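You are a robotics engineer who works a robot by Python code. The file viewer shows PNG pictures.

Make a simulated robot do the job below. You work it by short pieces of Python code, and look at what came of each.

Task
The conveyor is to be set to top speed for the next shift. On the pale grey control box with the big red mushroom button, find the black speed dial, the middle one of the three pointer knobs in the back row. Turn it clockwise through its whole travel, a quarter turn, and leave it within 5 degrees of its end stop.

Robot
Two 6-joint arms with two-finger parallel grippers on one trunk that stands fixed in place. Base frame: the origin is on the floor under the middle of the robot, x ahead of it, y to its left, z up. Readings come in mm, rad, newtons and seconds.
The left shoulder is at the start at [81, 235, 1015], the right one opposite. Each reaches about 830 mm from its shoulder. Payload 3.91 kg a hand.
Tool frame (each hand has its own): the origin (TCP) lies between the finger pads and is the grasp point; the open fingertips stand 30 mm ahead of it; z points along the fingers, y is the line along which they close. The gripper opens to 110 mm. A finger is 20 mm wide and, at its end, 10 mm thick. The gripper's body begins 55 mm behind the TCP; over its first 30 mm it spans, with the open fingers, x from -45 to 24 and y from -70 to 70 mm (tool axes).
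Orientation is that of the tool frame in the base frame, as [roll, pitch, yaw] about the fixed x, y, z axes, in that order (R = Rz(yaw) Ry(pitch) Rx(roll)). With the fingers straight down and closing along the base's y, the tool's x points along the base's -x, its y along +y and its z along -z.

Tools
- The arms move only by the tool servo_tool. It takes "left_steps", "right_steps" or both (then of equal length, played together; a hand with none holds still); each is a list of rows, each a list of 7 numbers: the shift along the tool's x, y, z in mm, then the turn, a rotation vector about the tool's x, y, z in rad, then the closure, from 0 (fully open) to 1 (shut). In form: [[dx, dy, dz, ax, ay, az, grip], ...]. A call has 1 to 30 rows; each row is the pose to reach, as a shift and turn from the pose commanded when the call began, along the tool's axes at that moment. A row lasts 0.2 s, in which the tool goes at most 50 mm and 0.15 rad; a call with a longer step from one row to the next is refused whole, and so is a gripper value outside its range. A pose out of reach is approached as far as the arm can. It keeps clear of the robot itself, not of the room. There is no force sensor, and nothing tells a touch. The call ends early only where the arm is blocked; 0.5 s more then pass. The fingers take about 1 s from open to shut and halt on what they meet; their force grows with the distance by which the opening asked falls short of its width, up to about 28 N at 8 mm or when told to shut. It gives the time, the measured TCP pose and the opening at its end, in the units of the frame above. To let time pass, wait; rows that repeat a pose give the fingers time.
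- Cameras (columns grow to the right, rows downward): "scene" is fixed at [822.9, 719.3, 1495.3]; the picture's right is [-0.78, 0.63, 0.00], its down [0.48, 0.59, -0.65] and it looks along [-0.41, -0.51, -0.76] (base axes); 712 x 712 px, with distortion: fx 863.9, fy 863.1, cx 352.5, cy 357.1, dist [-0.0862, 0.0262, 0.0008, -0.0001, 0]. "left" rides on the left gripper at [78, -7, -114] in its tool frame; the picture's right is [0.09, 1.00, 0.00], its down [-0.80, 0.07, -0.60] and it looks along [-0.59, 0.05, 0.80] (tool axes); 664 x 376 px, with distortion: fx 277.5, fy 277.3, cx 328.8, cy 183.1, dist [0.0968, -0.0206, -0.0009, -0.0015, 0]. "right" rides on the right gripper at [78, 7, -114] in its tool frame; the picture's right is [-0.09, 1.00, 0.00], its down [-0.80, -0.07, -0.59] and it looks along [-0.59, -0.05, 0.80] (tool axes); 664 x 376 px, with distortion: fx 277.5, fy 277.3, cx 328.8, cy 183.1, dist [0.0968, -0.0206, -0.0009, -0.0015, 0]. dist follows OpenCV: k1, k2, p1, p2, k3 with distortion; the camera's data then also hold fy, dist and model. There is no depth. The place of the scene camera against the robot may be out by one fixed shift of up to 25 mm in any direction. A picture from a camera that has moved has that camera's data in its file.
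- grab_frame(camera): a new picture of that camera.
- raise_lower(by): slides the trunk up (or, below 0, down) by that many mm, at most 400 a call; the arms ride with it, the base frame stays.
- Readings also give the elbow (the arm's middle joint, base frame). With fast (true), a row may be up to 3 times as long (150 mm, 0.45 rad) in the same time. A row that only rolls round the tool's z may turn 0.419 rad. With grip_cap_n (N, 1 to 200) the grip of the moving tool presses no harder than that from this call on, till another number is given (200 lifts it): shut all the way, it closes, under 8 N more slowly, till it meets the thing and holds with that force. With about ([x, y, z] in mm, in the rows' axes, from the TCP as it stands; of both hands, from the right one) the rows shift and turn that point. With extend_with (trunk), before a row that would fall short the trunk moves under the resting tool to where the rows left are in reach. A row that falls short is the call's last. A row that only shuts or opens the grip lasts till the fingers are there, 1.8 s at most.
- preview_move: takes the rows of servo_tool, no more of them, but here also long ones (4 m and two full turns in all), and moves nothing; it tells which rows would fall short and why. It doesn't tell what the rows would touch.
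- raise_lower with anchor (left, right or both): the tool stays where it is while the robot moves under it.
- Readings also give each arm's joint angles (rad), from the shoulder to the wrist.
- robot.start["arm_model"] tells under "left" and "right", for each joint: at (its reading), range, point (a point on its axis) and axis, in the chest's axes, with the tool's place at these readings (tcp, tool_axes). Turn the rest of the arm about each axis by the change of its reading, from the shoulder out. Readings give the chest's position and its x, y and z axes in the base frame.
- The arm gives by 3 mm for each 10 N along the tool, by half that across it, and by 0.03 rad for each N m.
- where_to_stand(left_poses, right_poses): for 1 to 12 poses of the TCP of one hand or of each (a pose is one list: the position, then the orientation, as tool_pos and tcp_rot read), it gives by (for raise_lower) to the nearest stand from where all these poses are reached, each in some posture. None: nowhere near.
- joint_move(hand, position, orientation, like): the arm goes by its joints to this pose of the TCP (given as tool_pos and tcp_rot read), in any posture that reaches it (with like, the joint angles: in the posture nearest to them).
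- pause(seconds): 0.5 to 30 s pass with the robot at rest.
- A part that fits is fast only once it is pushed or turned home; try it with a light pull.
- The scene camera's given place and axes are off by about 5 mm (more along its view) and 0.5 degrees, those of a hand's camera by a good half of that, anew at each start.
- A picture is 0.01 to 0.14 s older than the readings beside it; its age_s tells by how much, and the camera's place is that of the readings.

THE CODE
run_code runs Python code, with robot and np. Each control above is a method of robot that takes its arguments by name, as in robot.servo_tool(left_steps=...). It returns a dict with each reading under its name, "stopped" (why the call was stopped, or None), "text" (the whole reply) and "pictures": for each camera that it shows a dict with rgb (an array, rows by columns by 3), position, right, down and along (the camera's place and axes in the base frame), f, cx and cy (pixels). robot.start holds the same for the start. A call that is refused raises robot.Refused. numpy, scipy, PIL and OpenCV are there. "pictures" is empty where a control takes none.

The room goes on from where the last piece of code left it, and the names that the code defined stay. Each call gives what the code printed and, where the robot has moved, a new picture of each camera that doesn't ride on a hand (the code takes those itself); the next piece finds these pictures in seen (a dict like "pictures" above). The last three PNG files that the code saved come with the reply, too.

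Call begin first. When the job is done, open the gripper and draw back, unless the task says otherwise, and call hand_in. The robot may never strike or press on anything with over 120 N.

Request:
begin()

```text
The code runs in /workdir/runs/start0.
t: 0.0
left_tool_pos: [367.7, 385.2, 1065.9]
left_tcp_rot: [3.14, -0.001, 3.14]
left_width: 109.9
left_joint angles: [0.094, 2.527, 0.0, 1.929, 2.515, -1.367, 0.23]
left_elbow: [79.7, 439.3, 1301.5]
right_tool_pos: [591.4, 108.3, 1087.3]
right_tcp_rot: [-3.139, -0.002, 3.141]
right_width: 109.8
right_joint angles: [2.079, -0.173, 0.0, 0.122, 0.482, -2.012, 0.627]
right_elbow: [365.9, -48.6, 1172.0]
trunk travel left (down, up): [-510.0, 430.0]
chest position: [3.6, 2.8, 1014.8]
chest axes: [[1.0, 0.0004, -0.0037], [-0.0004, 1.0, -0.0024], [0.0037, 0.0024, 1.0]]
at 0 s; pictures: scene
```

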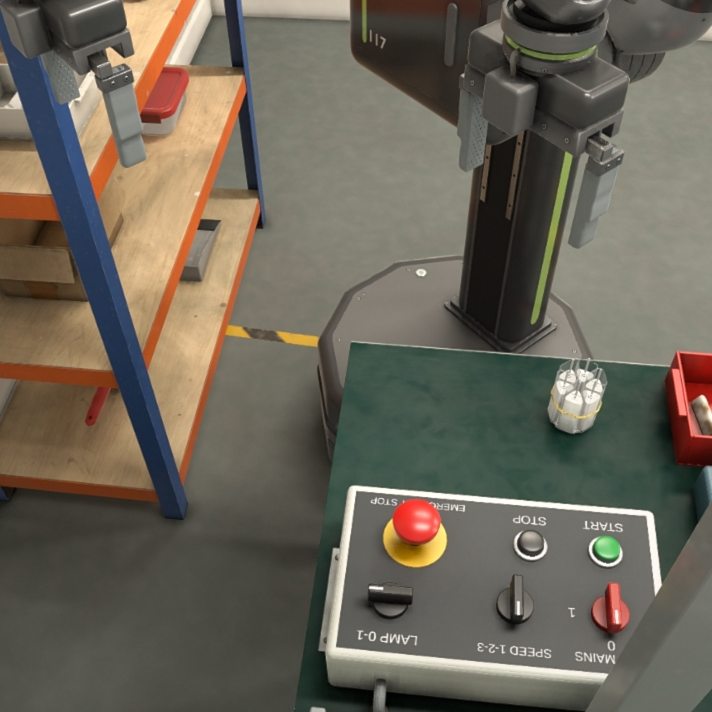

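```python
from PIL import Image
import cv2, json
print({k:(v if k!='pictures' else None) for k,v in robot.start.items()})
for c in ['left','right','scene']:
    r=robot.grab_frame(camera=c)
    p=r['pictures'][c]
    print(c,{k:v for k,v in p.items() if k!='rgb'})
    im=Image.fromarray(p['rgb'])
    if c=='scene': im=im.crop((300,440,712,712)).resize((1236,816),Image.LANCZOS)
    else: im=im.resize((1328,752),Image.LANCZOS)
    im.save(c+'.png')
```

```text
{'stopped': None, 'text': 't: 0.0\nleft_tool_pos: [367.7, 385.2, 1065.9]\nleft_tcp_rot: [3.14, -0.001, 3.14]\nleft_width: 109.9\nleft_joint angles: [0.094, 2.527, 0.0, 1.929, 2.515, -1.367, 0.23]\nleft_elbow: [79.7, 439.3, 1301.5]\nright_tool_pos: [591.4, 108.3, 1087.3]\nright_tcp_rot: [-3.139, -0.002, 3.141]\nright_width: 109.8\nright_joint angles: [2.079, -0.173, 0.0, 0.122, 0.482, -2.012, 0.627]\nright_elbow: [365.9, -48.6, 1172.0]\ntrunk travel left (down, up): [-510.0, 430.0]\nchest position: [3.6, 2.8, 1014.8]\nchest axes: [[1.0, 0.0004, -0.0037], [-0.0004, 1.0, -0.0024], [0.0037, 0.0024, 1.0]]', 't': 0.0, 'left_tool_pos': [367.7, 385.2, 1065.9], 'left_tcp_rot': [3.14, -0.001, 3.14], 'left_width': 109.9, 'left_joint angles': [0.094, 2.527, 0.0, 1.929, 2.515, -1.367, 0.23], 'left_elbow': [79.7, 439.3, 1301.5], 'right_tool_pos': [591.4, 108.3, 1087.3], 'right_tcp_rot': [-3.139, -0.002, 3.141], 'right_width': 109.8, 'right_joint angles': [2.079, -0.173, 0.0, 0.122, 0.482, -2.012, 0.627], 'right_elbow': [365.9, -48.6, 1172.0], 'trunk travel left (down, up)': [-510.0, 430.0], 'chest position': [3.6, 2.8, 1014.8], 'chest axes': [[1.0, 0.0004, -0.0037], [-0.0004, 1.0, -0.0024], [0.0037, 0.0024, 1.0]], 'pictures': None, 'arm_model': {'left': {'at': [0.09338, 2.52724, 0.0, 1.92789, 2.5145, -1.36694, 0.23091], 'range':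 [[-1.15192, 2.96706], [-0.40143, 2.56563], [0.0, 0.0], [0.03491, 2.51327], [-2.86234, 2.86234], [-2.00713, 2.00713], [-3.00197, 3.00197]], 'point': [[76.2, 162.6, 0.9], [77.9, 232.6, 1.1], [71.2, 293.0, 86.7], [75.5, 433.4, 288.4], [169.9, 423.3, 286.1], [358.1, 379.4, 247.2], [358.5, 379.6, 192.2]], 'axis': [[0.0009, -0.9683, -0.2497], [0.9953, -0.0233, 0.094], [0.0, 0.0, 0.0], [0.0731, 0.8177, -0.571], [-0.9547, 0.2229, 0.1971], [-0.2284, -0.9736, -0.0053], [-0.0065, -0.0039, 1.0]], 'slides': [False, False, False, False, False, False, False], 'tcp': [359.4, 380.1, 57.2], 'tool_axes': [[-1.0, -0.0004, -0.0065], [-0.0004, 1.0, 0.0039], [0.0065, 0.0039, -1.0]]}, 'right': {'at': [2.07956, -0.17261, 0.0, 0.12235, 0.48258, -2.01219, 0.62692], 'range': [[-1.15192, 2.96706], [-0.40143, 2.56563], [0.0, 0.0], [0.03491, 2.51327], [-2.86234, 2.86234], [-2.00713, 2.00713], [-3.00197, 3.00197]], 'point': [[76.2, -167.4, 0.1], [91.3, -231.1, 24.9], [174.8, -177.9, 59.9], [359.8, -49.5, 158.4], [439.2, -3.5, 182.7], [583.1, 100.8, 268.2], [583.4, 101.0, 213.2]], 'axis': [[-0.0009, -0.9695, 0.2451], [0.4902, -0.2141, -0.8449], [0.0, 0.0, 0.0], [0.3567, -0.8352, 0.4185], [0.7295, 0.5289, 0.4336], [0.5868, -0.8097, 0.0004], [0.006, 0.0038, -1.0]], 'slides': [False, False, False, False, False, False, False], 'tcp': [584.2, 101.5, 78.2], 'tool_axes': [[-1.0, -0.0002, -0.006], [-0.0002, 1.0, 0.0038], [0.006, 0.0038, -1.0]]}}}
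left {'position': array([ 289.9,  379.9, 1180.6]), 'right': array([-8.95e-02,  9.96e-01, -1.00e-04]), 'down': array([0.801 , 0.072 , 0.5942]), 'along': array([ 0.5918,  0.0531, -0.8043]), 'f': 277.5, 'cx': 328.8, 'cy': 183.1, 'fy': 277.3, 'dist': array([ 0.0968, -0.0206, -0.0009, -0.0015,  0.    ]), 'model': 'radial', 'age_s': 0.039}
right {'position': array([ 513.6,  112.9, 1200.9]), 'right': array([8.660e-02, 9.963e-01, 6.000e-04]), 'down': array([ 0.8023, -0.0701,  0.5928]), 'along': array([ 0.5907, -0.0509, -0.8053]), 'f': 277.5, 'cx': 328.8, 'cy': 183.1, 'fy': 277.3, 'dist': array([ 0.0968, -0.0206, -0.0009, -0.0015,  0.    ]), 'model': 'radial', 'age_s': 0.024}
scene {'position': array([ 822.9,  719.3, 1495.3]), 'right': array([-0.7797,  0.6262,  0.    ]), 'down': array([ 0.4752,  0.5917, -0.6513]), 'along': array([-0.4078, -0.5078, -0.7589]), 'f': 863.9, 'cx': 352.5, 'cy': 357.1, 'fy': 863.1, 'dist': array([-0.0862,  0.0262,  0.0008, -0.0001,  0.    ]), 'model': 'radial', 'age_s': 0.042}
at 0 s; pictures: left.png, right.png, scene.png
```

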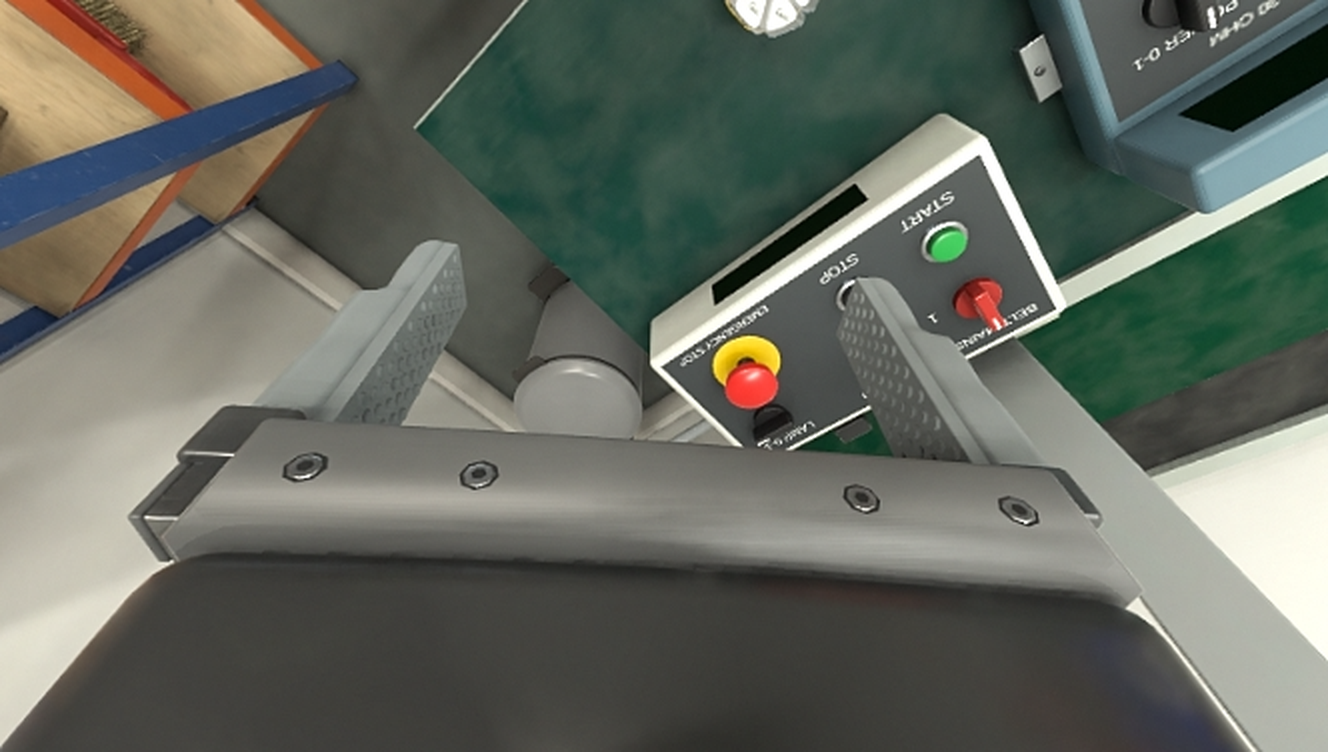

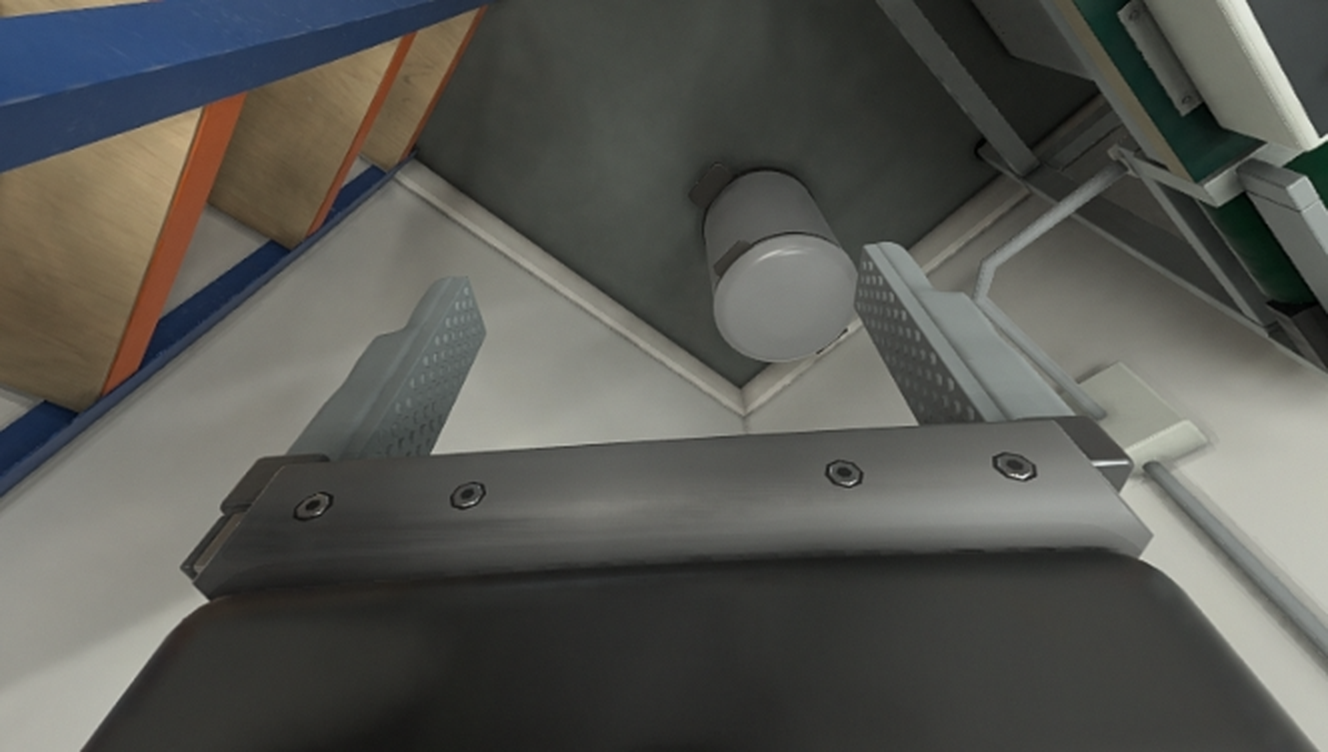

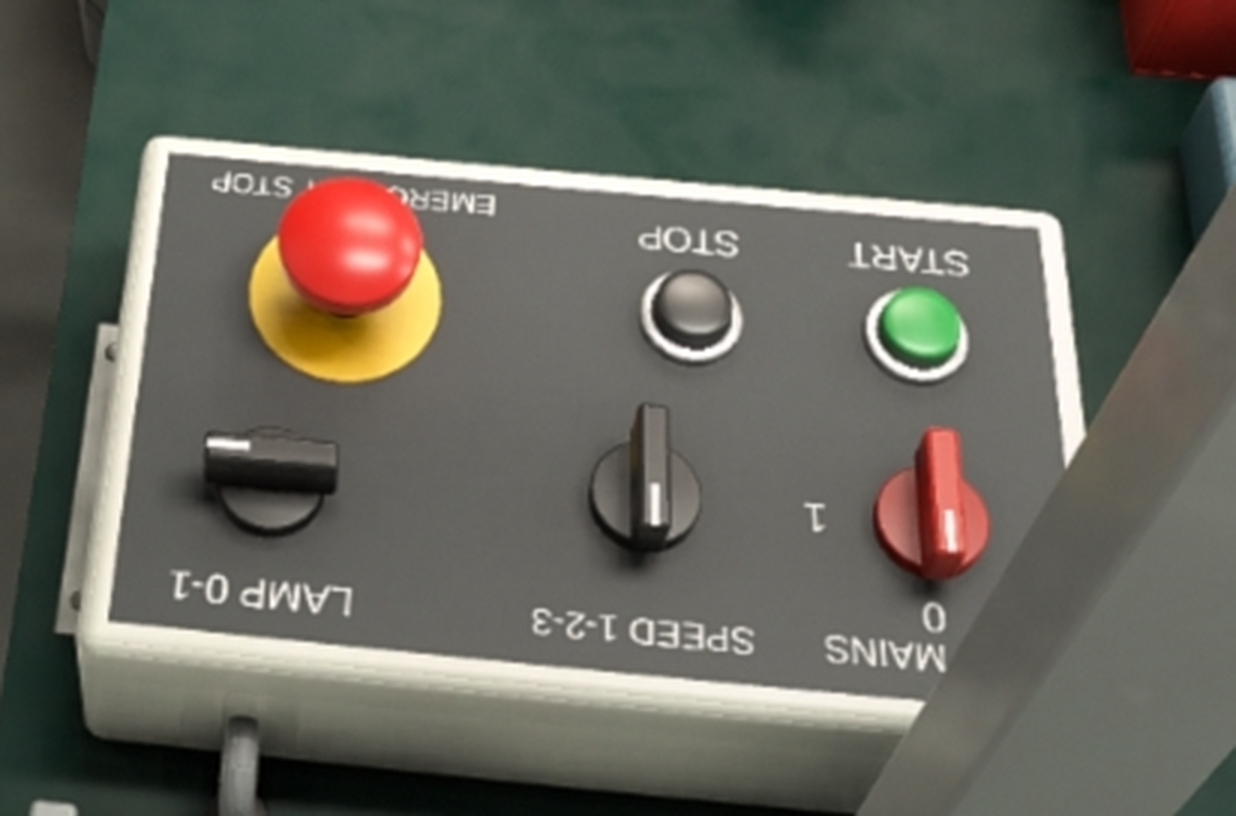

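```python
from scipy.spatial.transform import Rotation as Rot
P0={c:robot.grab_frame(camera=c)['pictures'][c] for c in ['left','right','scene']}
def Kof(p): return np.array([[p['f'],0,p['cx']],[0,p['fy'],p['cy']],[0,0,1]])
def ray(p,uv):
    x=cv2.undistortPoints(np.array([[uv]],float),Kof(p),np.array(p['dist'],float))[0,0]
    d=np.array(p['right'])*x[0]+np.array(p['down'])*x[1]+np.array(p['along'])
    return np.array(p['position'],float),d/np.linalg.norm(d)
def proj(p,X):
    X=np.atleast_2d(np.array(X,float))
    R=np.array([p['right'],p['down'],p['along']],float)
    Y=(X-p['position'])@R.T
    return cv2.projectPoints(Y,np.zeros(3),np.zeros(3),Kof(p),np.array(p['dist'],float))[0][:,0]
def tri(obs):
    A=np.zeros((3,3));b=np.zeros(3);rs=[]
    for p,uv in obs:
        o,d=ray(p,uv);M=np.eye(3)-np.outer(d,d);A+=M;b+=M@o;rs.append((o,M))
    X=np.linalg.solve(A,b)
    return X,[round(float(np.linalg.norm(M@(X-o))),1) for o,M in rs]
def onz(p,uv,z):
    o,d=ray(p,uv);return o+d*(z-o[2])/d[2]
np.set_printoptions(precision=3,suppress=True)
S=P0['scene'];L=P0['left']
for n,a,b in [('green',(606.5,548.5),(473.5,121.5)),('mush',(416.5,520),(375.5,192.5)),('corner START',(652,512),(492.5,68.5)),('corner ESTOP',(350,487),(326,181)),('table corner',(351,342),(208,63.5)),('red base',(610.5,613),(489,150)),('1',(571.5,612),(466.5,159))]:
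    print(n,tri([(S,a),(L,b)]))
```

```text
green (array([430.509, 581.938, 831.467]), [1.8, 1.8])
mush (array([546.408, 469.155, 851.471]), [5.2, 5.2])
corner START (array([366.81 , 581.608, 823.936]), [0.6, 0.6])
corner ESTOP (array([556.921, 393.448, 817.904]), [6.5, 6.5])
table corner (array([412.059, 213.373, 756.015]), [6.7, 6.7])
red base (array([471.695, 622.468, 828.299]), [1.5, 1.5])
1 (array([492.476, 600.815, 822.078]), [2.2, 2.2])
at 0 s; pictures: none, as the robot has not moved
```

```python
for n,uv in [('speed base',(515,605.5)),('lamp base',(390.5,600)),('red base',(610.5,613)),('stop',(530.5,545.5)),('green',(605.5,551.5)),('mush base',(415,539)),('c1',(350,487)),('c2',(652,512)),('c3',(328,650))]:
    print(n,onz(S,uv,824))
for z in [760,800,900,1000,1100,1200,1300]:
    print(z,'scene',onz(S,(712,500),z)[:2],onz(S,(586,712),z)[:2],onz(S,(712,690),z)[:2],'left',onz(L,(510,170),z)[:2],onz(L,(664,330),z)[:2],onz(L,(487,180),z)[:2],onz(L,(628,375),z)[:2])
```

```text
speed base [527.039 565.663 824.   ]
lamp base [603.897 496.914 824.   ]
red base [470.497 620.771 824.   ]
stop [476.719 534.935 824.   ]
green [430.303 580.474 824.   ]
mush base [550.458 466.895 824.   ]
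c1 [561.369 390.01  824.   ]
c2 [367.36  581.205 824.   ]
c3 [670.605 498.412 824.   ]
760 scene [265.929 597.971] [521.075 657.177] [423.003 714.768] left [542.313 723.714] [1009.012 1350.754] [566.716 694.333] [1287.981 1450.137]
800 scene [296.228 604.571] [537.494 660.556] [444.757 715.014] left [518.308 691.016] [ 940.623 1258.423] [540.39  664.429] [1193.062 1348.355]
900 scene [371.976 621.072] [578.542 669.005] [499.143 715.631] left [458.295 609.273] [ 769.65  1027.597] [474.576 589.671] [ 955.762 1093.9  ]
1000 scene [447.723 637.572] [619.59  677.454] [553.528 716.247] left [398.283 527.529] [598.677 796.772] [408.761 514.913] [718.463 839.445]
1100 scene [523.47  654.073] [660.638 685.902] [607.914 716.863] left [338.27  445.785] [427.704 565.946] [342.947 440.155] [481.163 584.991]
1200 scene [599.218 670.574] [701.686 694.351] [662.299 717.48 ] left [278.258 364.042] [256.731 335.12 ] [277.132 365.397] [243.864 330.536]
1300 scene [674.965 687.074] [742.733 702.8  ] [716.685 718.096] left [218.245 282.298] [ 85.758 104.294] [211.317 290.639] [ 6.564 76.081]
at 0 s; pictures: none, as the robot has not moved
```

```python
st=dict(robot.start)
def upd(r):
    global st
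    for k,v in r.items():
        if k!='pictures': st[k]=v
    return r
def pose(h='left'):
    return np.array(st[h+'_tool_pos'],float),Rot.from_euler('xyz',st[h+'_tcp_rot'])
def down(yawdeg):
    return Rot.from_euler('z',yawdeg,degrees=True)*Rot.from_matrix(np.diag([-1.,1,-1]))
cmd={'left':pose('left'),'right':pose('right')}
def rows_to(p1,R1,g,h='left',step=30,astep=0.1,frm=None):
    p0,R0=frm or cmd[h]
    d=R0.inv().apply(np.array(p1,float)-p0); a=(R0.inv()*R1).as_rotvec()
    n=int(max(1,np.ceil(np.linalg.norm(d)/step),np.ceil(np.linalg.norm(a)/astep)))
    return [list(map(float,list(d*i/n)+list(a*i/n)+[g])) for i in range(1,n+1)]
def go(p1,R1,g,h='left',step=30,astep=0.1,**kw):
    rows=rows_to(p1,R1,g,h,step,astep)
    r=upd(robot.servo_tool(**{h+'_steps':rows},**kw))
    cmd[h]=(np.array(p1,float),R1)
    p,R=pose(h)
    print('stopped',r['stopped'],'pos',p,'err',p-p1,'roterr deg',np.degrees((R*R1.inv()).as_rotvec()),'w',st[h+'_width'],'q',st[h+'_joint angles'],'elbow',st[h+'_elbow'])
    return r
def snap(c='left',name=None,sc=2,crop=None):
    p=robot.grab_frame(camera=c)['pictures'][c]
    im=Image.fromarray(p['rgb'])
    if crop: im=im.crop(crop)
    im.resize((im.width*sc,im.height*sc),Image.LANCZOS).save((name or c)+'.png')
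    return p
for p,y in [((440,470,1020),45),((527,566,845),45),((527,566,845),-45)]:
    print(robot.preview_move(left_steps=rows_to(p,down(y),0))['text'])
```

```text
every row is in reach
left hand would fall short: row 8, 9, 10, 11 (row 8: joint 2 at its end (1 is at the shoulder); short by 10.0 mm and 0.017 rad; the last pose is in reach with the trunk moved by 50.0 mm; with extend_with the robot looks for a place from which the rows are in reach)
left hand would fall short: row 8, 9, 10, 11 (row 8: joint 2 at its end (1 is at the shoulder); short by 10.0 mm and 0.017 rad; the last pose is in reach with the trunk moved by 50.0 mm; with extend_with the robot looks for a place from which the rows are in reach)
at 0 s; pictures: scene
```

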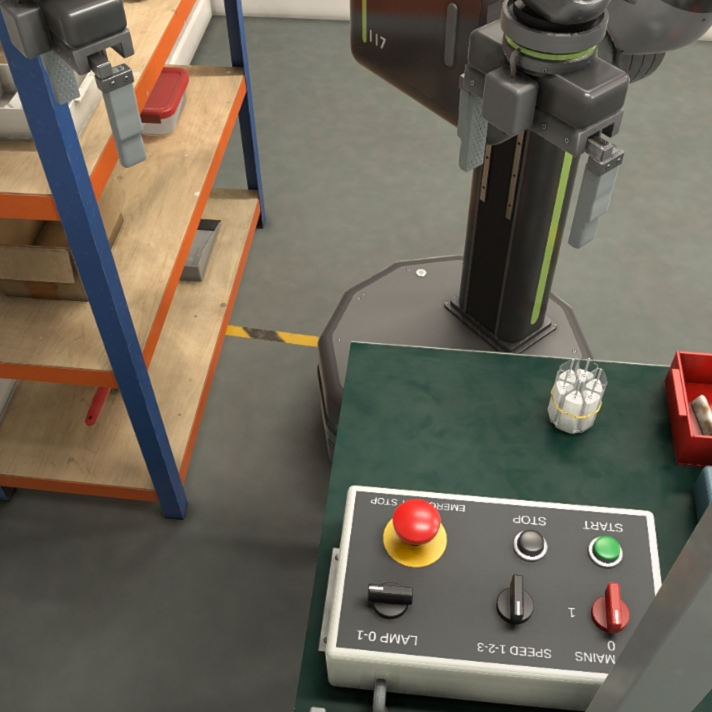

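```python
go((420,450,1030),down(45),0)
V1=snap('left')
def pl(p,y): return list(map(float,p))+list(map(float,down(y).as_euler('xyz')))
print(robot.where_to_stand(left_poses=[pl((527,566,845),45),pl((527,566,845),0),pl((527,566,845),-50),pl((527,566,950),45),pl((527,566,950),-50)]))
```

```text
stopped None pos [ 418.1  449.3 1033. ] err [-1.9 -0.7  3. ] roterr deg [ 0.024  0.105 -0.161] w 109.9 q [-0.15, 2.484, 0.0, 1.723, 2.464, -1.304, 0.841] elbow [127.4, 449.9, 1285.8]
{'stopped': None, 'text': 'by: 200.0', 'by': 200.0, 'pictures': {}}
at 3 s; pictures: scene, left.png
```

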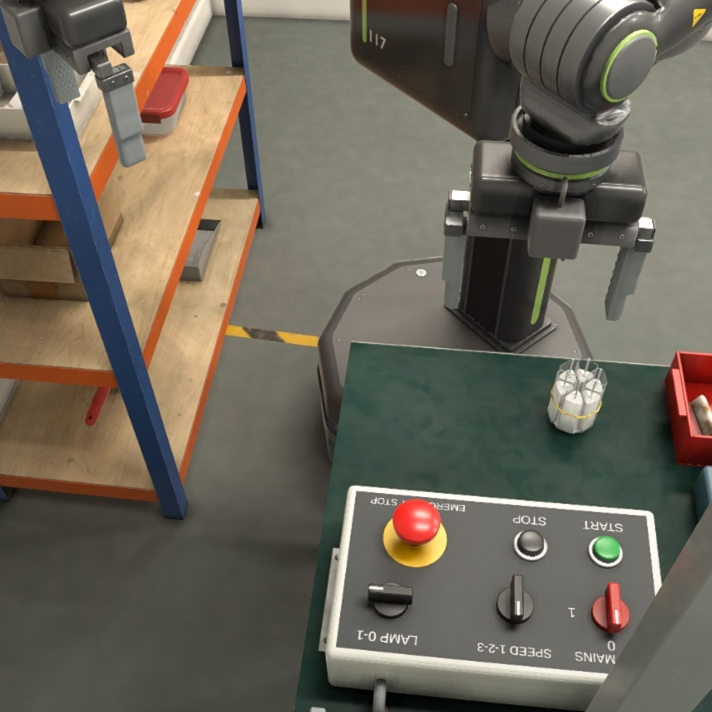

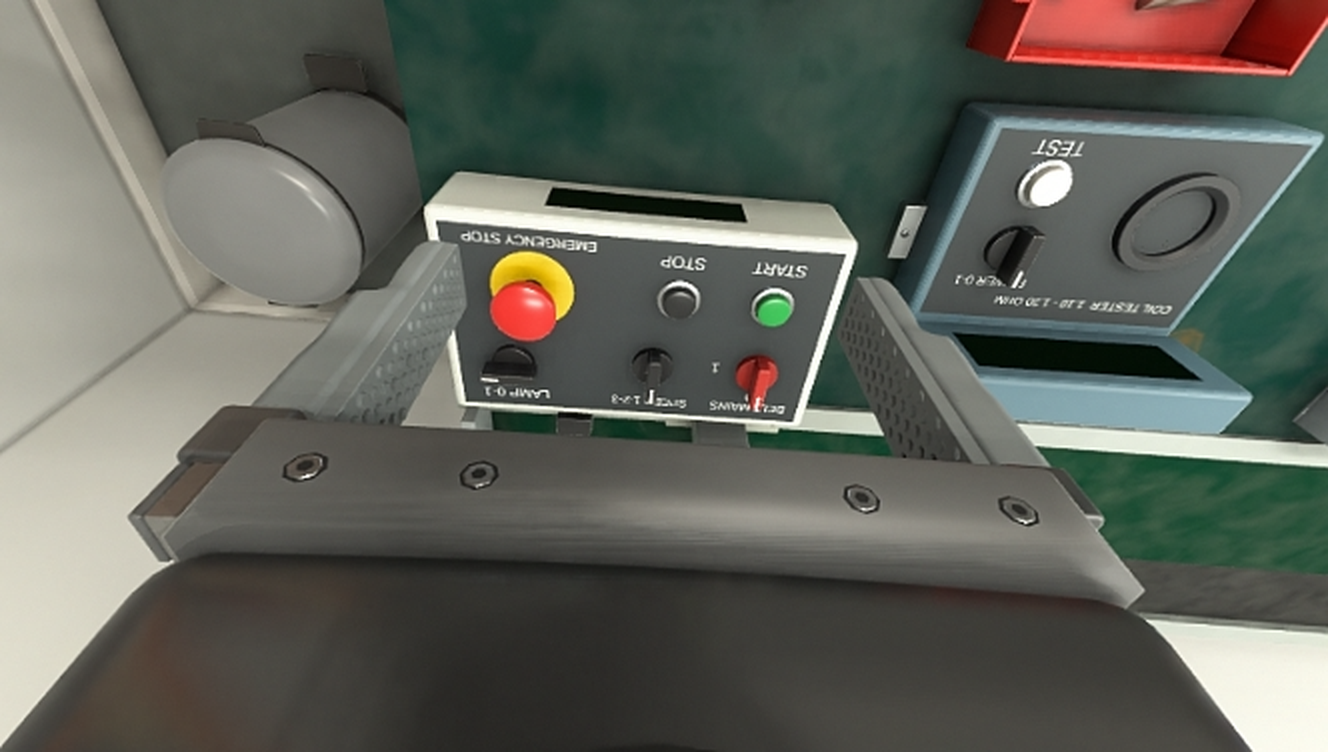

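```python
for n,a,b in [('green',(386.5,155),(473.5,121.5)),('mush',(261.5,156),(375.5,192.5)),('corner START',(428,121),(492.5,68.5)),('corner ESTOP',(212.5,104),(326,181)),('1',(357.5,184),(466.5,159))]:
    print(n,tri([(V1,a),(L,b)]))
def azline(p,uv):
    o,d=ray(p,uv);return o[:2],d[:2]/np.linalg.norm(d[:2])
def isect(a,b):
    t=np.linalg.solve(np.c_[a[1],-b[1]],b[0]-a[0]);return a[0]+t[0]*a[1]
for u in [(347,218),(374,218)]:
    for nm,p,v in [('S left',S,(650,604)),('S mid',S,(690,624)),('S right',S,(700,702)),('L right',L,(600,265))]:
        print(u,nm,isect(azline(V1,u),azline(p,v)))
Image.fromarray(V1['rgb']).crop((200,80,450,240)).resize((1250,800),Image.LANCZOS).save('a.png')
Image.fromarray(S['rgb']).crop((512,462,712,712)).resize((800,1000),Image.LANCZOS).save('b.png')
print(onz(V1,(326,183.5),824))
```

```text
green (array([437.477, 594.656, 811.29 ]), [0.5, 0.5])
mush (array([564.657, 480.412, 823.612]), [0.9, 0.9])
corner START (array([370.128, 590.813, 805.569]), [1.5, 1.5])
corner ESTOP (array([571.22 , 398.436, 793.422]), [1.9, 1.9])
1 (array([501.059, 613.364, 804.558]), [0.3, 0.3])
(347, 218) S left [559.866 662.788]
(347, 218) S mid [577.666 688.463]
(347, 218) S right [597.059 716.437]
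(347, 218) L right [1401.965 1877.489]
(374, 218) S left [503.223 650.618]
(374, 218) S mid [518.708 681.05 ]
(374, 218) S right [536.323 715.667]
(374, 218) L right [529.992 703.225]
[527.967 570.185 824.   ]
at 3 s; pictures: a.png, b.png
```

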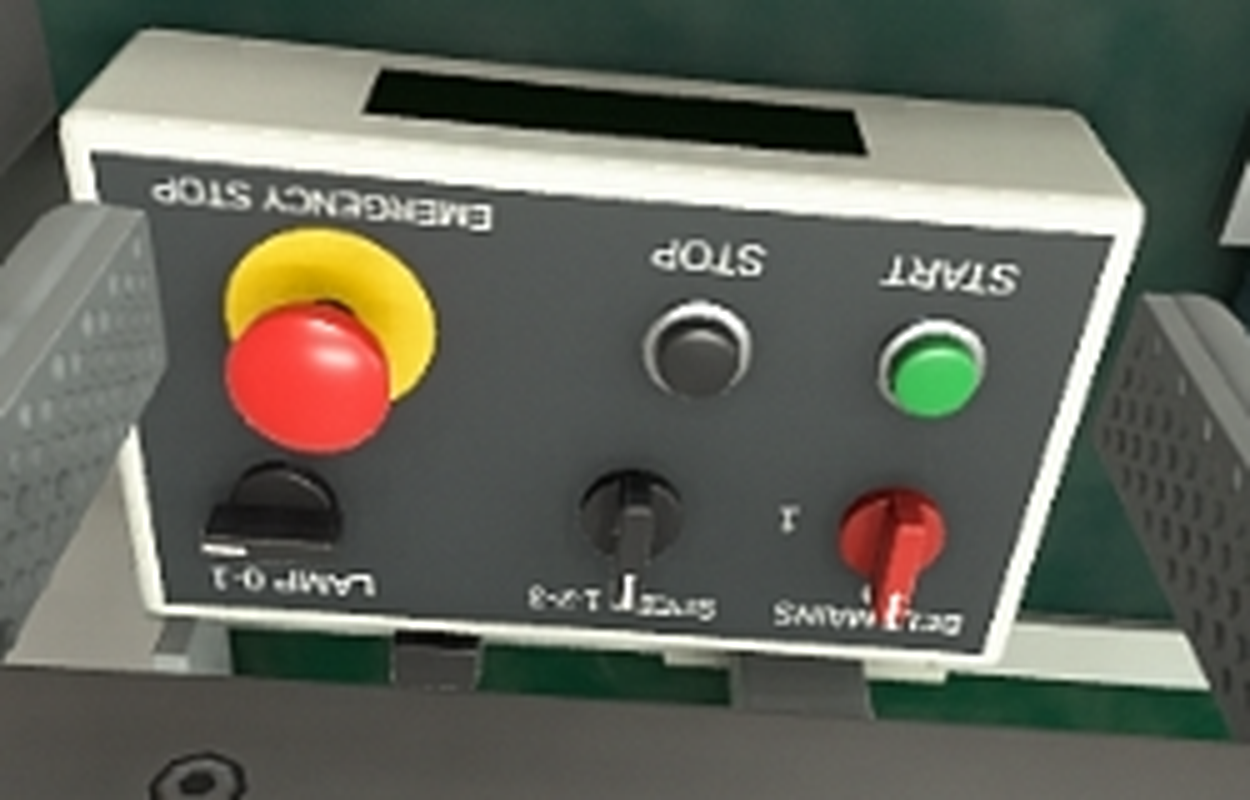

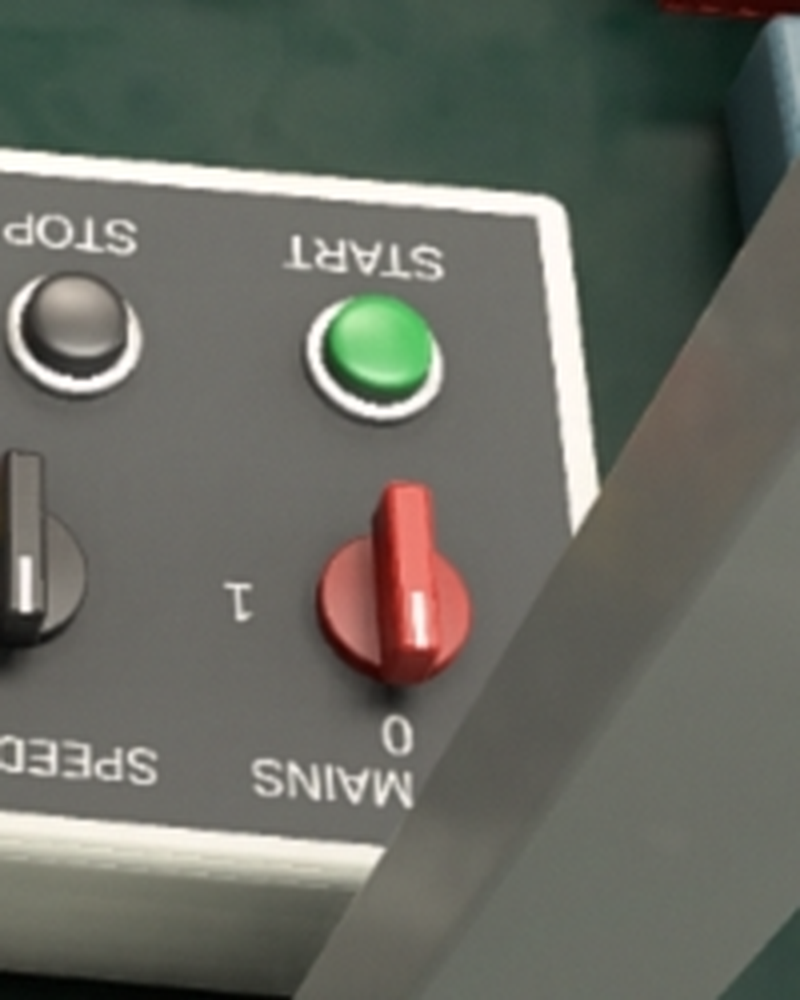

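```python
r=upd(robot.raise_lower(by=200,anchor='left'));print(r['text'])
cmd['left']=pose('left')
def chain(wps,g=0,h='left'):
    p0,R0=cmd[h];rows=[]
    for p,R in wps:
        rows.append(list(map(float,list(R0.inv().apply(np.array(p,float)-p0))+list((R0.inv()*R).as_rotvec())+[g])))
    return rows
print(robot.preview_move(left_steps=chain([((535,578,950),down(45)),((535,578,830),down(45)),((535,578,830),down(0)),((535,578,830),down(-52)),((535,578,950),down(-52))]))['text'])
```

```text
t: 6.6
left_tool_pos: [418.4, 449.1, 1032.6]
left_tcp_rot: [3.141, -0.003, -2.352]
left_width: 109.9
left_joint angles: [-0.656, 2.52, 0.0, 1.915, 2.372, -0.663, 0.899]
left_elbow: [222.8, 452.8, 1445.4]
right_tool_pos: [594.0, 106.2, 1290.0]
right_tcp_rot: [-3.139, -0.002, 3.141]
right_width: 109.8
right_joint angles: [2.08, -0.173, 0.0, 0.124, 0.483, -2.016, 0.627]
right_elbow: [362.6, -47.9, 1372.6]
trunk travel left (down, up): [-710.0, 230.0]
chest position: [6.1, 3.0, 1214.0]
chest axes: [[1.0, 0.0, -0.0042], [0.0, 1.0, -0.0026], [0.0042, 0.0026, 1.0]]
left hand would fall short: row 1, 2, 3, 4, 5 (row 1: joint 2 at its end (1 is at the shoulder); short by 163.0 mm and 0.0 rad; another posture of the arm reaches the last pose; with extend_with the robot looks for a place from which the rows are in reach)
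at 7 s; pictures: scene
```

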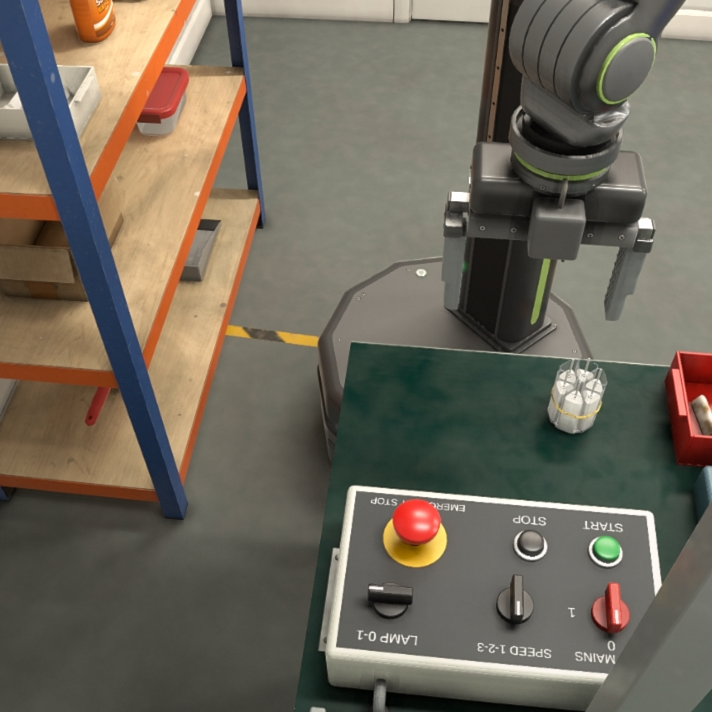

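```python
from scipy.optimize import least_squares
AM=robot.start['arm_model']['left']
def fk(q,chest,AM=AM,full=False):
    R=np.eye(3);t=np.zeros(3);pts=[]
    for i in range(7):
        a=np.array(AM['axis'][i]);p=np.array(AM['point'][i])
        pts.append(R@p+t)
        if np.linalg.norm(a)<.5: continue
        Ri=Rot.from_rotvec(a/np.linalg.norm(a)*(q[i]-AM['at'][i])).as_matrix()
        t=R@(p-Ri@p)+t;R=R@Ri
    C=np.array(st['chest axes']).T
    P=C@(R@np.array(AM['tcp'])+t)+chest;RR=C@R@np.array(AM['tool_axes']).T
    if full: return P,RR,[C@x+chest for x in pts]
    return P,RR
print(fk(st['left_joint angles'],np.array(st['chest position'])))
idx=[0,1,3,4,5,6];rng=np.array(AM['range'])[idx]
def ik(p,R,cz,n=40,seed=0):
    ch=np.array([5,3,cz]);out=[];rs=np.random.RandomState(seed)
    def f(x):
        q=np.zeros(7);q[idx]=x;P,RR=fk(q,ch)
        return np.r_[(P-p)/200,(Rot.from_matrix(RR)*R.inv()).as_rotvec()]
    for k in range(n):
        s=least_squares(f,rs.uniform(rng[:,0],rng[:,1]),bounds=(rng[:,0]-.3,rng[:,1]+.3),max_nfev=40)
        if s.cost<1e-7 and not any(np.abs(s.x-o).max()<.03 for o in out): out.append(s.x)
    res=[]
    for x in out:
        q=np.zeros(7);q[idx]=x
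        res.append((q,np.minimum(x-rng[:,0],rng[:,1]-x).min(),fk(q,ch,full=True)[2][3]))
    return res
import time;t0=time.time()
for cz in [815,915,1015,1115,1215]:
    for z in [830,950]:
        for q,m,e in ik(np.array([535,578,z]),down(0),cz,n=14):
            if m>-0.15: print(cz,z,q,round(m,2),e.round())
print(time.time()-t0)
```

```text
(array([ 415.952,  446.829, 1035.44 ]), array([[-0.703, -0.711,  0.001],
       [-0.711,  0.703,  0.001],
       [-0.002, -0.   , -1.   ]]))
815 830 [-0.925  2.673  0.     0.719  2.942 -1.514 -0.554] -0.11 [ 290.  422. 1017.]
915 830 [-1.008  2.663  0.     0.939  2.971 -1.228 -0.549] -0.11 [ 298.  429. 1099.]
915 950 [-0.932  2.682  0.     0.641  2.951 -1.586 -0.565] -0.12 [ 292.  420. 1116.]
1015 830 [ 0.722  1.003  0.     1.149  0.853 -2.022 -0.199] -0.01 [276. 511. 906.]
1015 950 [-0.98   2.661  0.     0.911  2.957 -1.278 -0.544] -0.1 [ 294.  428. 1205.]
1115 830 [ 0.595  0.909  0.     1.085  0.79  -1.828 -0.24 ] 0.18 [262. 497. 960.]
1115 950 [ 0.758  1.017  0.     1.148  0.856 -2.059 -0.198] -0.05 [ 281.  512. 1016.]
1215 830 [ 0.554  0.794  0.     0.891  0.692 -1.604 -0.333] 0.4 [ 265.  471. 1026.]
1215 950 [ 0.614  0.931  0.     1.107  0.807 -1.868 -0.228] 0.14 [ 264.  500. 1068.]
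8.261269569396973
at 7 s; pictures: none, as the robot has not moved
```

```python
ch=np.array(st['chest position'])
def ik1(p,R,q0,ch=None):
    ch=np.array(st['chest position']) if ch is None else ch
    def f(x):
        q=np.zeros(7);q[idx]=x;P,RR=fk(q,ch)
        return np.r_[(P-p)/200,(Rot.from_matrix(RR)*R.inv()).as_rotvec()]
    s=least_squares(f,np.array(q0)[idx]);q=np.zeros(7);q[idx]=s.x
    return q,round(np.minimum(s.x-rng[:,0],rng[:,1]-s.x).min(),2),s.cost<1e-8
qB=np.array([.6,.9,0,1.1,.8,-1.8,-.2])
for p in [(420,450,1030),(420,450,1000),(420,380,1000),(380,330,1000),(400,250,1020),(450,300,1030),(480,520,950),(535,578,950),(535,578,830)]:
    for y in [45,0]:
        print(p,y,ik1(np.array(p),down(y),qB))
q0=np.array(st['left_joint angles'])
q1=ik1(np.array((420,380,1000)),down(45),qB)[0]
for s in np.linspace(0,1,11):
    P,RR,pts=fk(q0+(q1-q0)*s,ch,full=True);print(round(s,1),P.round(),RR[:,2],'elbow',pts[3].round(),'wrist',pts[5].round())
```

```text
(420, 450, 1030) 45 (array([ 0.34 ,  1.18 ,  0.   ,  1.951,  1.343, -2.014,  1.265]), np.float64(-0.01), np.True_)
(420, 450, 1030) 0 (array([ 0.34 ,  1.18 ,  0.   ,  1.951,  1.343, -2.014,  0.479]), np.float64(-0.01), np.True_)
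(420, 450, 1000) 45 (array([ 0.287,  1.126,  0.   ,  1.945,  1.264, -1.986,  1.229]), np.float64(0.02), np.True_)
(420, 450, 1000) 0 (array([ 0.287,  1.126,  0.   ,  1.945,  1.264, -1.986,  0.444]), np.float64(0.02), np.True_)
(420, 380, 1000) 45 (array([ 0.392,  0.884,  0.   ,  2.08 ,  1.156, -2.218,  1.388]), np.float64(-0.21), np.True_)
(420, 380, 1000) 0 (array([ 0.392,  0.885,  0.   ,  2.08 ,  1.156, -2.218,  0.603]), np.float64(-0.21), np.True_)
(380, 330, 1000) 45 (array([ 0.382,  0.76 ,  0.   ,  2.285,  1.185, -2.357,  1.593]), np.float64(-0.35), np.True_)
(380, 330, 1000) 0 (array([ 0.382,  0.76 ,  0.   ,  2.285,  1.185, -2.357,  0.808]), np.float64(-0.35), np.True_)
(400, 250, 1020) 45 (array([ 0.574,  0.323,  0.   ,  2.28 ,  0.867, -2.728,  1.567]), np.float64(-0.72), np.True_)
(400, 250, 1020) 0 (array([ 0.574,  0.324,  0.   ,  2.28 ,  0.867, -2.728,  0.782]), np.float64(-0.72), np.True_)
(450, 300, 1030) 45 (array([ 0.619,  0.535,  0.   ,  2.075,  0.946, -2.54 ,  1.454]), np.float64(-0.53), np.True_)
(450, 300, 1030) 0 (array([ 0.619,  0.535,  0.   ,  2.075,  0.946, -2.54 ,  0.668]), np.float64(-0.53), np.True_)
(480, 520, 950) 45 (array([ 0.384,  0.995,  0.   ,  1.538,  1.002, -1.924,  0.855]), np.float64(0.08), np.True_)
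(480, 520, 950) 0 (array([ 0.384,  0.995,  0.   ,  1.538,  1.002, -1.924,  0.07 ]), np.float64(0.08), np.True_)
(535, 578, 950) 45 (array([ 0.611,  0.934,  0.   ,  1.113,  0.812, -1.871,  0.561]), np.float64(0.14), np.True_)
(535, 578, 950) 0 (array([ 0.611,  0.934,  0.   ,  1.113,  0.812, -1.871, -0.224]), np.float64(0.14), np.True_)
(535, 578, 830) 45 (array([ 0.549,  0.797,  0.   ,  0.901,  0.696, -1.608,  0.456]), np.float64(0.4), np.True_)
(535, 578, 830) 0 (array([ 0.549,  0.797,  0.   ,  0.9  ,  0.696, -1.608, -0.33 ]), np.float64(0.4), np.True_)
0.0 [ 416.  447. 1035.] [ 0.001  0.001 -1.   ] elbow [ 225.  453. 1445.] wrist [ 416.  447. 1225.]
0.1 [ 393.  459. 1044.] [-0.029 -0.041 -0.999] elbow [ 184.  492. 1428.] wrist [ 399.  467. 1234.]
0.2 [ 374.  468. 1046.] [-0.053 -0.073 -0.996] elbow [ 148.  525. 1399.] wrist [ 384.  482. 1235.]
0.3 [ 359.  473. 1041.] [-0.072 -0.093 -0.993] elbow [ 120.  552. 1359.] wrist [ 373.  491. 1230.]
0.4 [ 351.  475. 1032.] [-0.082 -0.101 -0.991] elbow [ 101.  572. 1311.] wrist [ 367.  494. 1221.]
0.5 [ 350.  472. 1021.] [-0.085 -0.098 -0.992] elbow [  94.  583. 1258.] wrist [ 366.  491. 1210.]
0.6 [ 355.  465. 1010.] [-0.08  -0.086 -0.993] elbow [  99.  586. 1202.] wrist [ 370.  481. 1198.]
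0.7 [ 367.  452. 1000.] [-0.067 -0.068 -0.996] elbow [ 115.  578. 1148.] wrist [ 380.  465. 1189.]
0.8 [383. 433. 995.] [-0.047 -0.045 -0.998] elbow [ 141.  561. 1098.] wrist [ 392.  442. 1184.]
0.9 [402. 409. 994.] [-0.024 -0.022 -1.   ] elbow [ 176.  535. 1055.] wrist [ 406.  413. 1184.]
1.0 [ 420.  380. 1000.] [ 0. -0. -1.] elbow [ 215.  499. 1022.] wrist [ 420.  380. 1190.]
at 7 s; pictures: none, as the robot has not moved
```

```python
def tilt(y,t): return down(y)*Rot.from_euler('y',-t,degrees=True)
for p,y,t in [((350,450,1060),125,35),((330,450,1080),125,35),((330,450,1080),110,40),((350,430,1080),135,40)]:
    R=tilt(y,t);print(p,y,t,R.as_matrix()[:,2],robot.preview_move(left_steps=rows_to(p,R,0))['text'])
```

```text
(350, 450, 1060) 125 35 [-0.329  0.47  -0.819] left hand would fall short: row 7, 8, 9, 10, 11, 12, 13, 14, 15, 16 (row 7: joint 2 at its end (1 is at the shoulder); short by 3.0 mm and 0.105 rad; no clear posture reaches the last pose from here; it does with the tool turned by [-0.209, -0.157, 0.0] rad about the base axes; with extend_with the robot looks for a place from which the rows are in reach)
(330, 450, 1080) 125 35 [-0.329  0.47  -0.819] left hand would fall short: row 9, 10, 11, 12, 13, 14, 15, 16 (row 9: joint 2 at its end (1 is at the shoulder); short by 4.0 mm and 0.105 rad; no clear posture reaches the last pose from here; it does with the tool turned by [-0.07, -0.227, -0.105] rad about the base axes; with extend_with the robot looks for a place from which the rows are in reach)
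(330, 450, 1080) 110 40 [-0.22   0.604 -0.766] left hand would fall short: row 8, 9, 10, 11, 12, 13, 14 (row 8: joint 2 at its end (1 is at the shoulder); short by 6.0 mm and 0.087 rad; no clear posture reaches the last pose from here; it does with the tool turned by [-0.122, -0.192, -0.122] rad about the base axes; with extend_with the robot looks for a place from which the rows are in reach)
(350, 430, 1080) 135 40 [-0.455  0.455 -0.766] left hand would fall short: row 4, 5, 6, 7, 8, 9, 10, 11, 12, 13, 14, 15, 16, 17 (row 4: joint 2 at its end (1 is at the shoulder); short by 5.0 mm and 0.105 rad; no clear posture reaches the last pose from here; it does with the tool turned by [-0.367, -0.367, 0.0] rad about the base axes; with extend_with the robot looks for a place from which the rows are in reach)
at 7 s; pictures: scene
```

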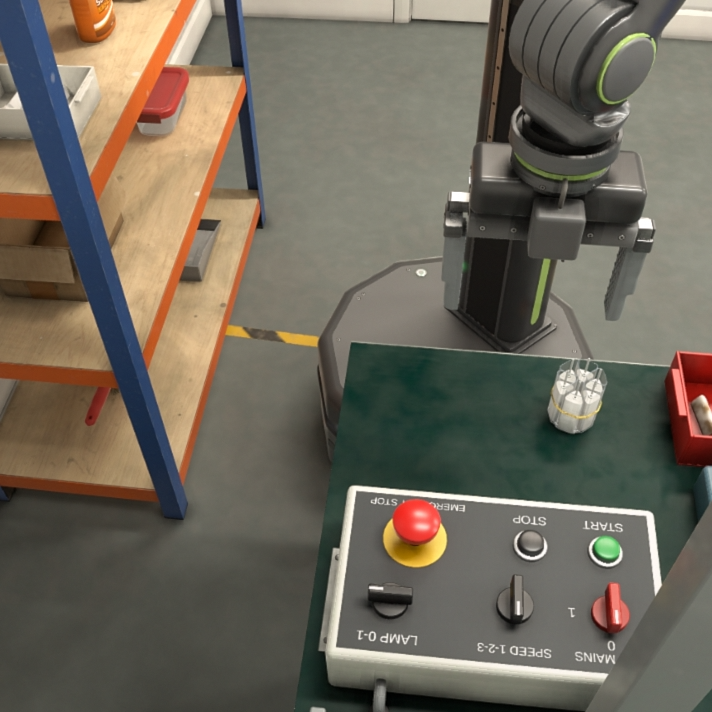

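```python
W=np.array([408,450,1225.])
R=tilt(125,35);p=W+190*R.as_matrix()[:,2]
pv=robot.preview_move(left_steps=rows_to(p,R,0))['text'];print(p,pv)
if 'every row' in pv:
    go(p,R,0);V2=snap('left')
```

```text
[ 345.492  539.271 1069.361] every row is in reach
stopped None pos [ 345.5  540.4 1068.6] err [ 0.008  1.129 -0.761] roterr deg [ 0.049 -0.057 -0.171] w 109.9 q [-0.611, 2.463, 0.0, 1.953, 1.822, -1.192, 2.637] elbow [206.1, 463.2, 1439.6]
at 10 s; pictures: scene, left.png
```

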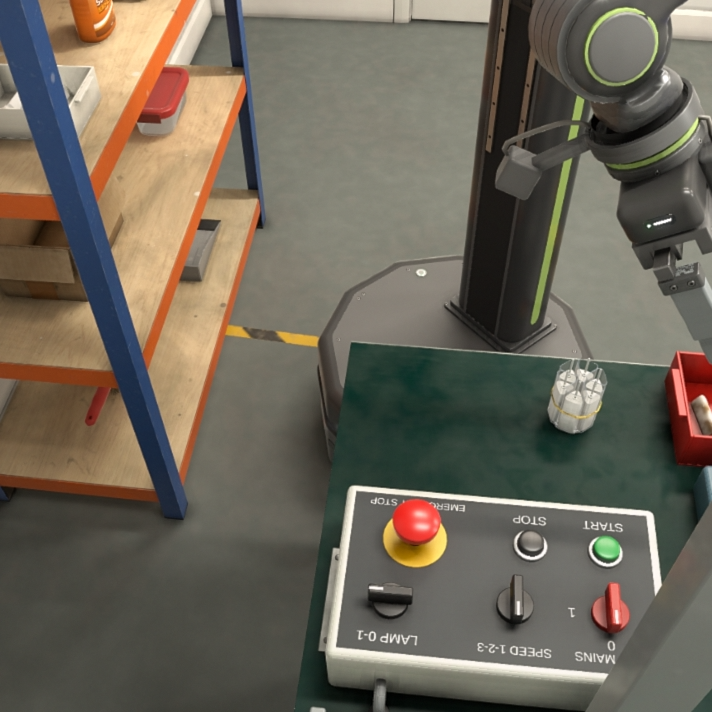

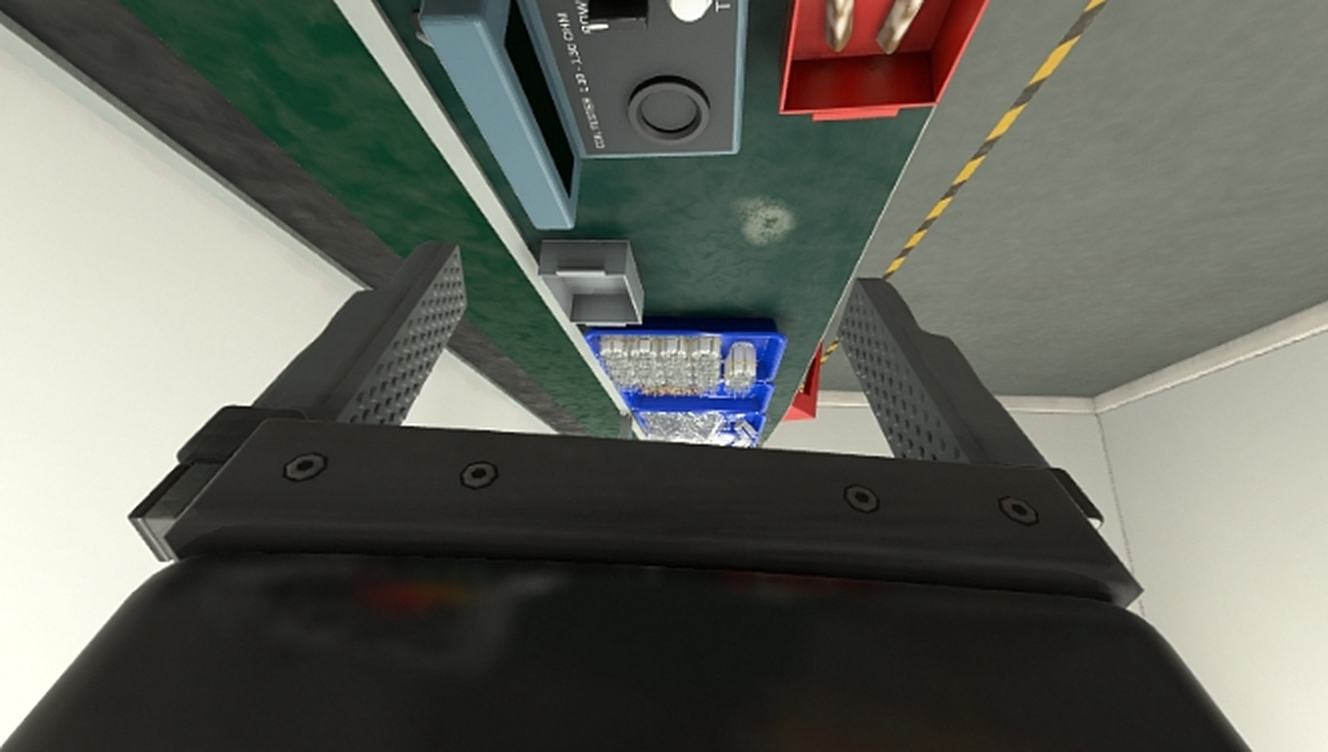

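```python
go((412,450,1035),down(45),0)
pt=np.array((430,500,990.))
q1,m,ok=ik1(pt,down(45),qB);print(q1,m,ok)
q0=np.array(st['left_joint angles'])
for s in np.linspace(0,1,6):
    P,RR,pts=fk(q0+(q1-q0)*s,ch,full=True);print(round(s,1),P.round(),RR[:,2],'elbow',pts[3].round())
r=upd(robot.joint_move(hand='left',position=list(map(float,pt)),orientation=list(map(float,down(45).as_euler('xyz'))),like=list(map(float,q1))))
print(r['text'])
cmd['left']=(pt,down(45))
V3=snap('left')
```

```text
stopped None pos [ 412.   449.9 1035.8] err [ 0.  -0.1  0.8] roterr deg [ 0.138 -0.348  0.011] w 109.9 q [-0.621, 2.48, 0.0, 1.941, 2.295, -0.682, 0.951] elbow [211.0, 460.6, 1441.4]
[ 0.254  1.188  0.     1.787  1.254 -1.89   1.061] 0.12 True
0.0 [ 410.  448. 1038.] [ 0.009  0.007 -1.   ] elbow [ 213.  463. 1443.]
0.2 [ 396.  485. 1055.] [ 0.022 -0.009 -1.   ] elbow [ 152.  519. 1406.]
0.4 [ 386.  513. 1052.] [ 0.034 -0.011 -0.999] elbow [ 110.  561. 1341.]
0.6 [ 388.  529. 1035.] [ 0.037 -0.006 -0.999] elbow [  97.  583. 1259.]
0.8 [ 403.  526. 1011.] [ 0.027 -0.001 -1.   ] elbow [ 114.  582. 1172.]
1.0 [430. 500. 990.] [ 0. -0. -1.] elbow [ 158.  557. 1095.]
t: 17.0
left_tool_pos: [430.3, 500.2, 990.2]
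left_tcp_rot: [-3.141, -0.001, -2.36]
left_width: 109.9
left_joint angles: [0.25, 1.196, 0.0, 1.803, 1.265, -1.887, 1.072]
left_elbow: [155.8, 560.3, 1097.3]
right_tool_pos: [594.2, 106.3, 1290.5]
right_tcp_rot: [-3.139, -0.002, 3.141]
right_width: 109.8
right_joint angles: [2.08, -0.171, 0.0, 0.124, 0.483, -2.016, 0.627]
right_elbow: [362.6, -47.9, 1372.6]
trunk travel left (down, up): [-710.0, 230.0]
chest position: [5.0, 3.6, 1215.5]
chest axes: [[1.0, 0.0, -0.004], [0.0, 1.0, -0.003], [0.004, 0.003, 1.0]]
at 17 s; pictures: scene, left.png
```

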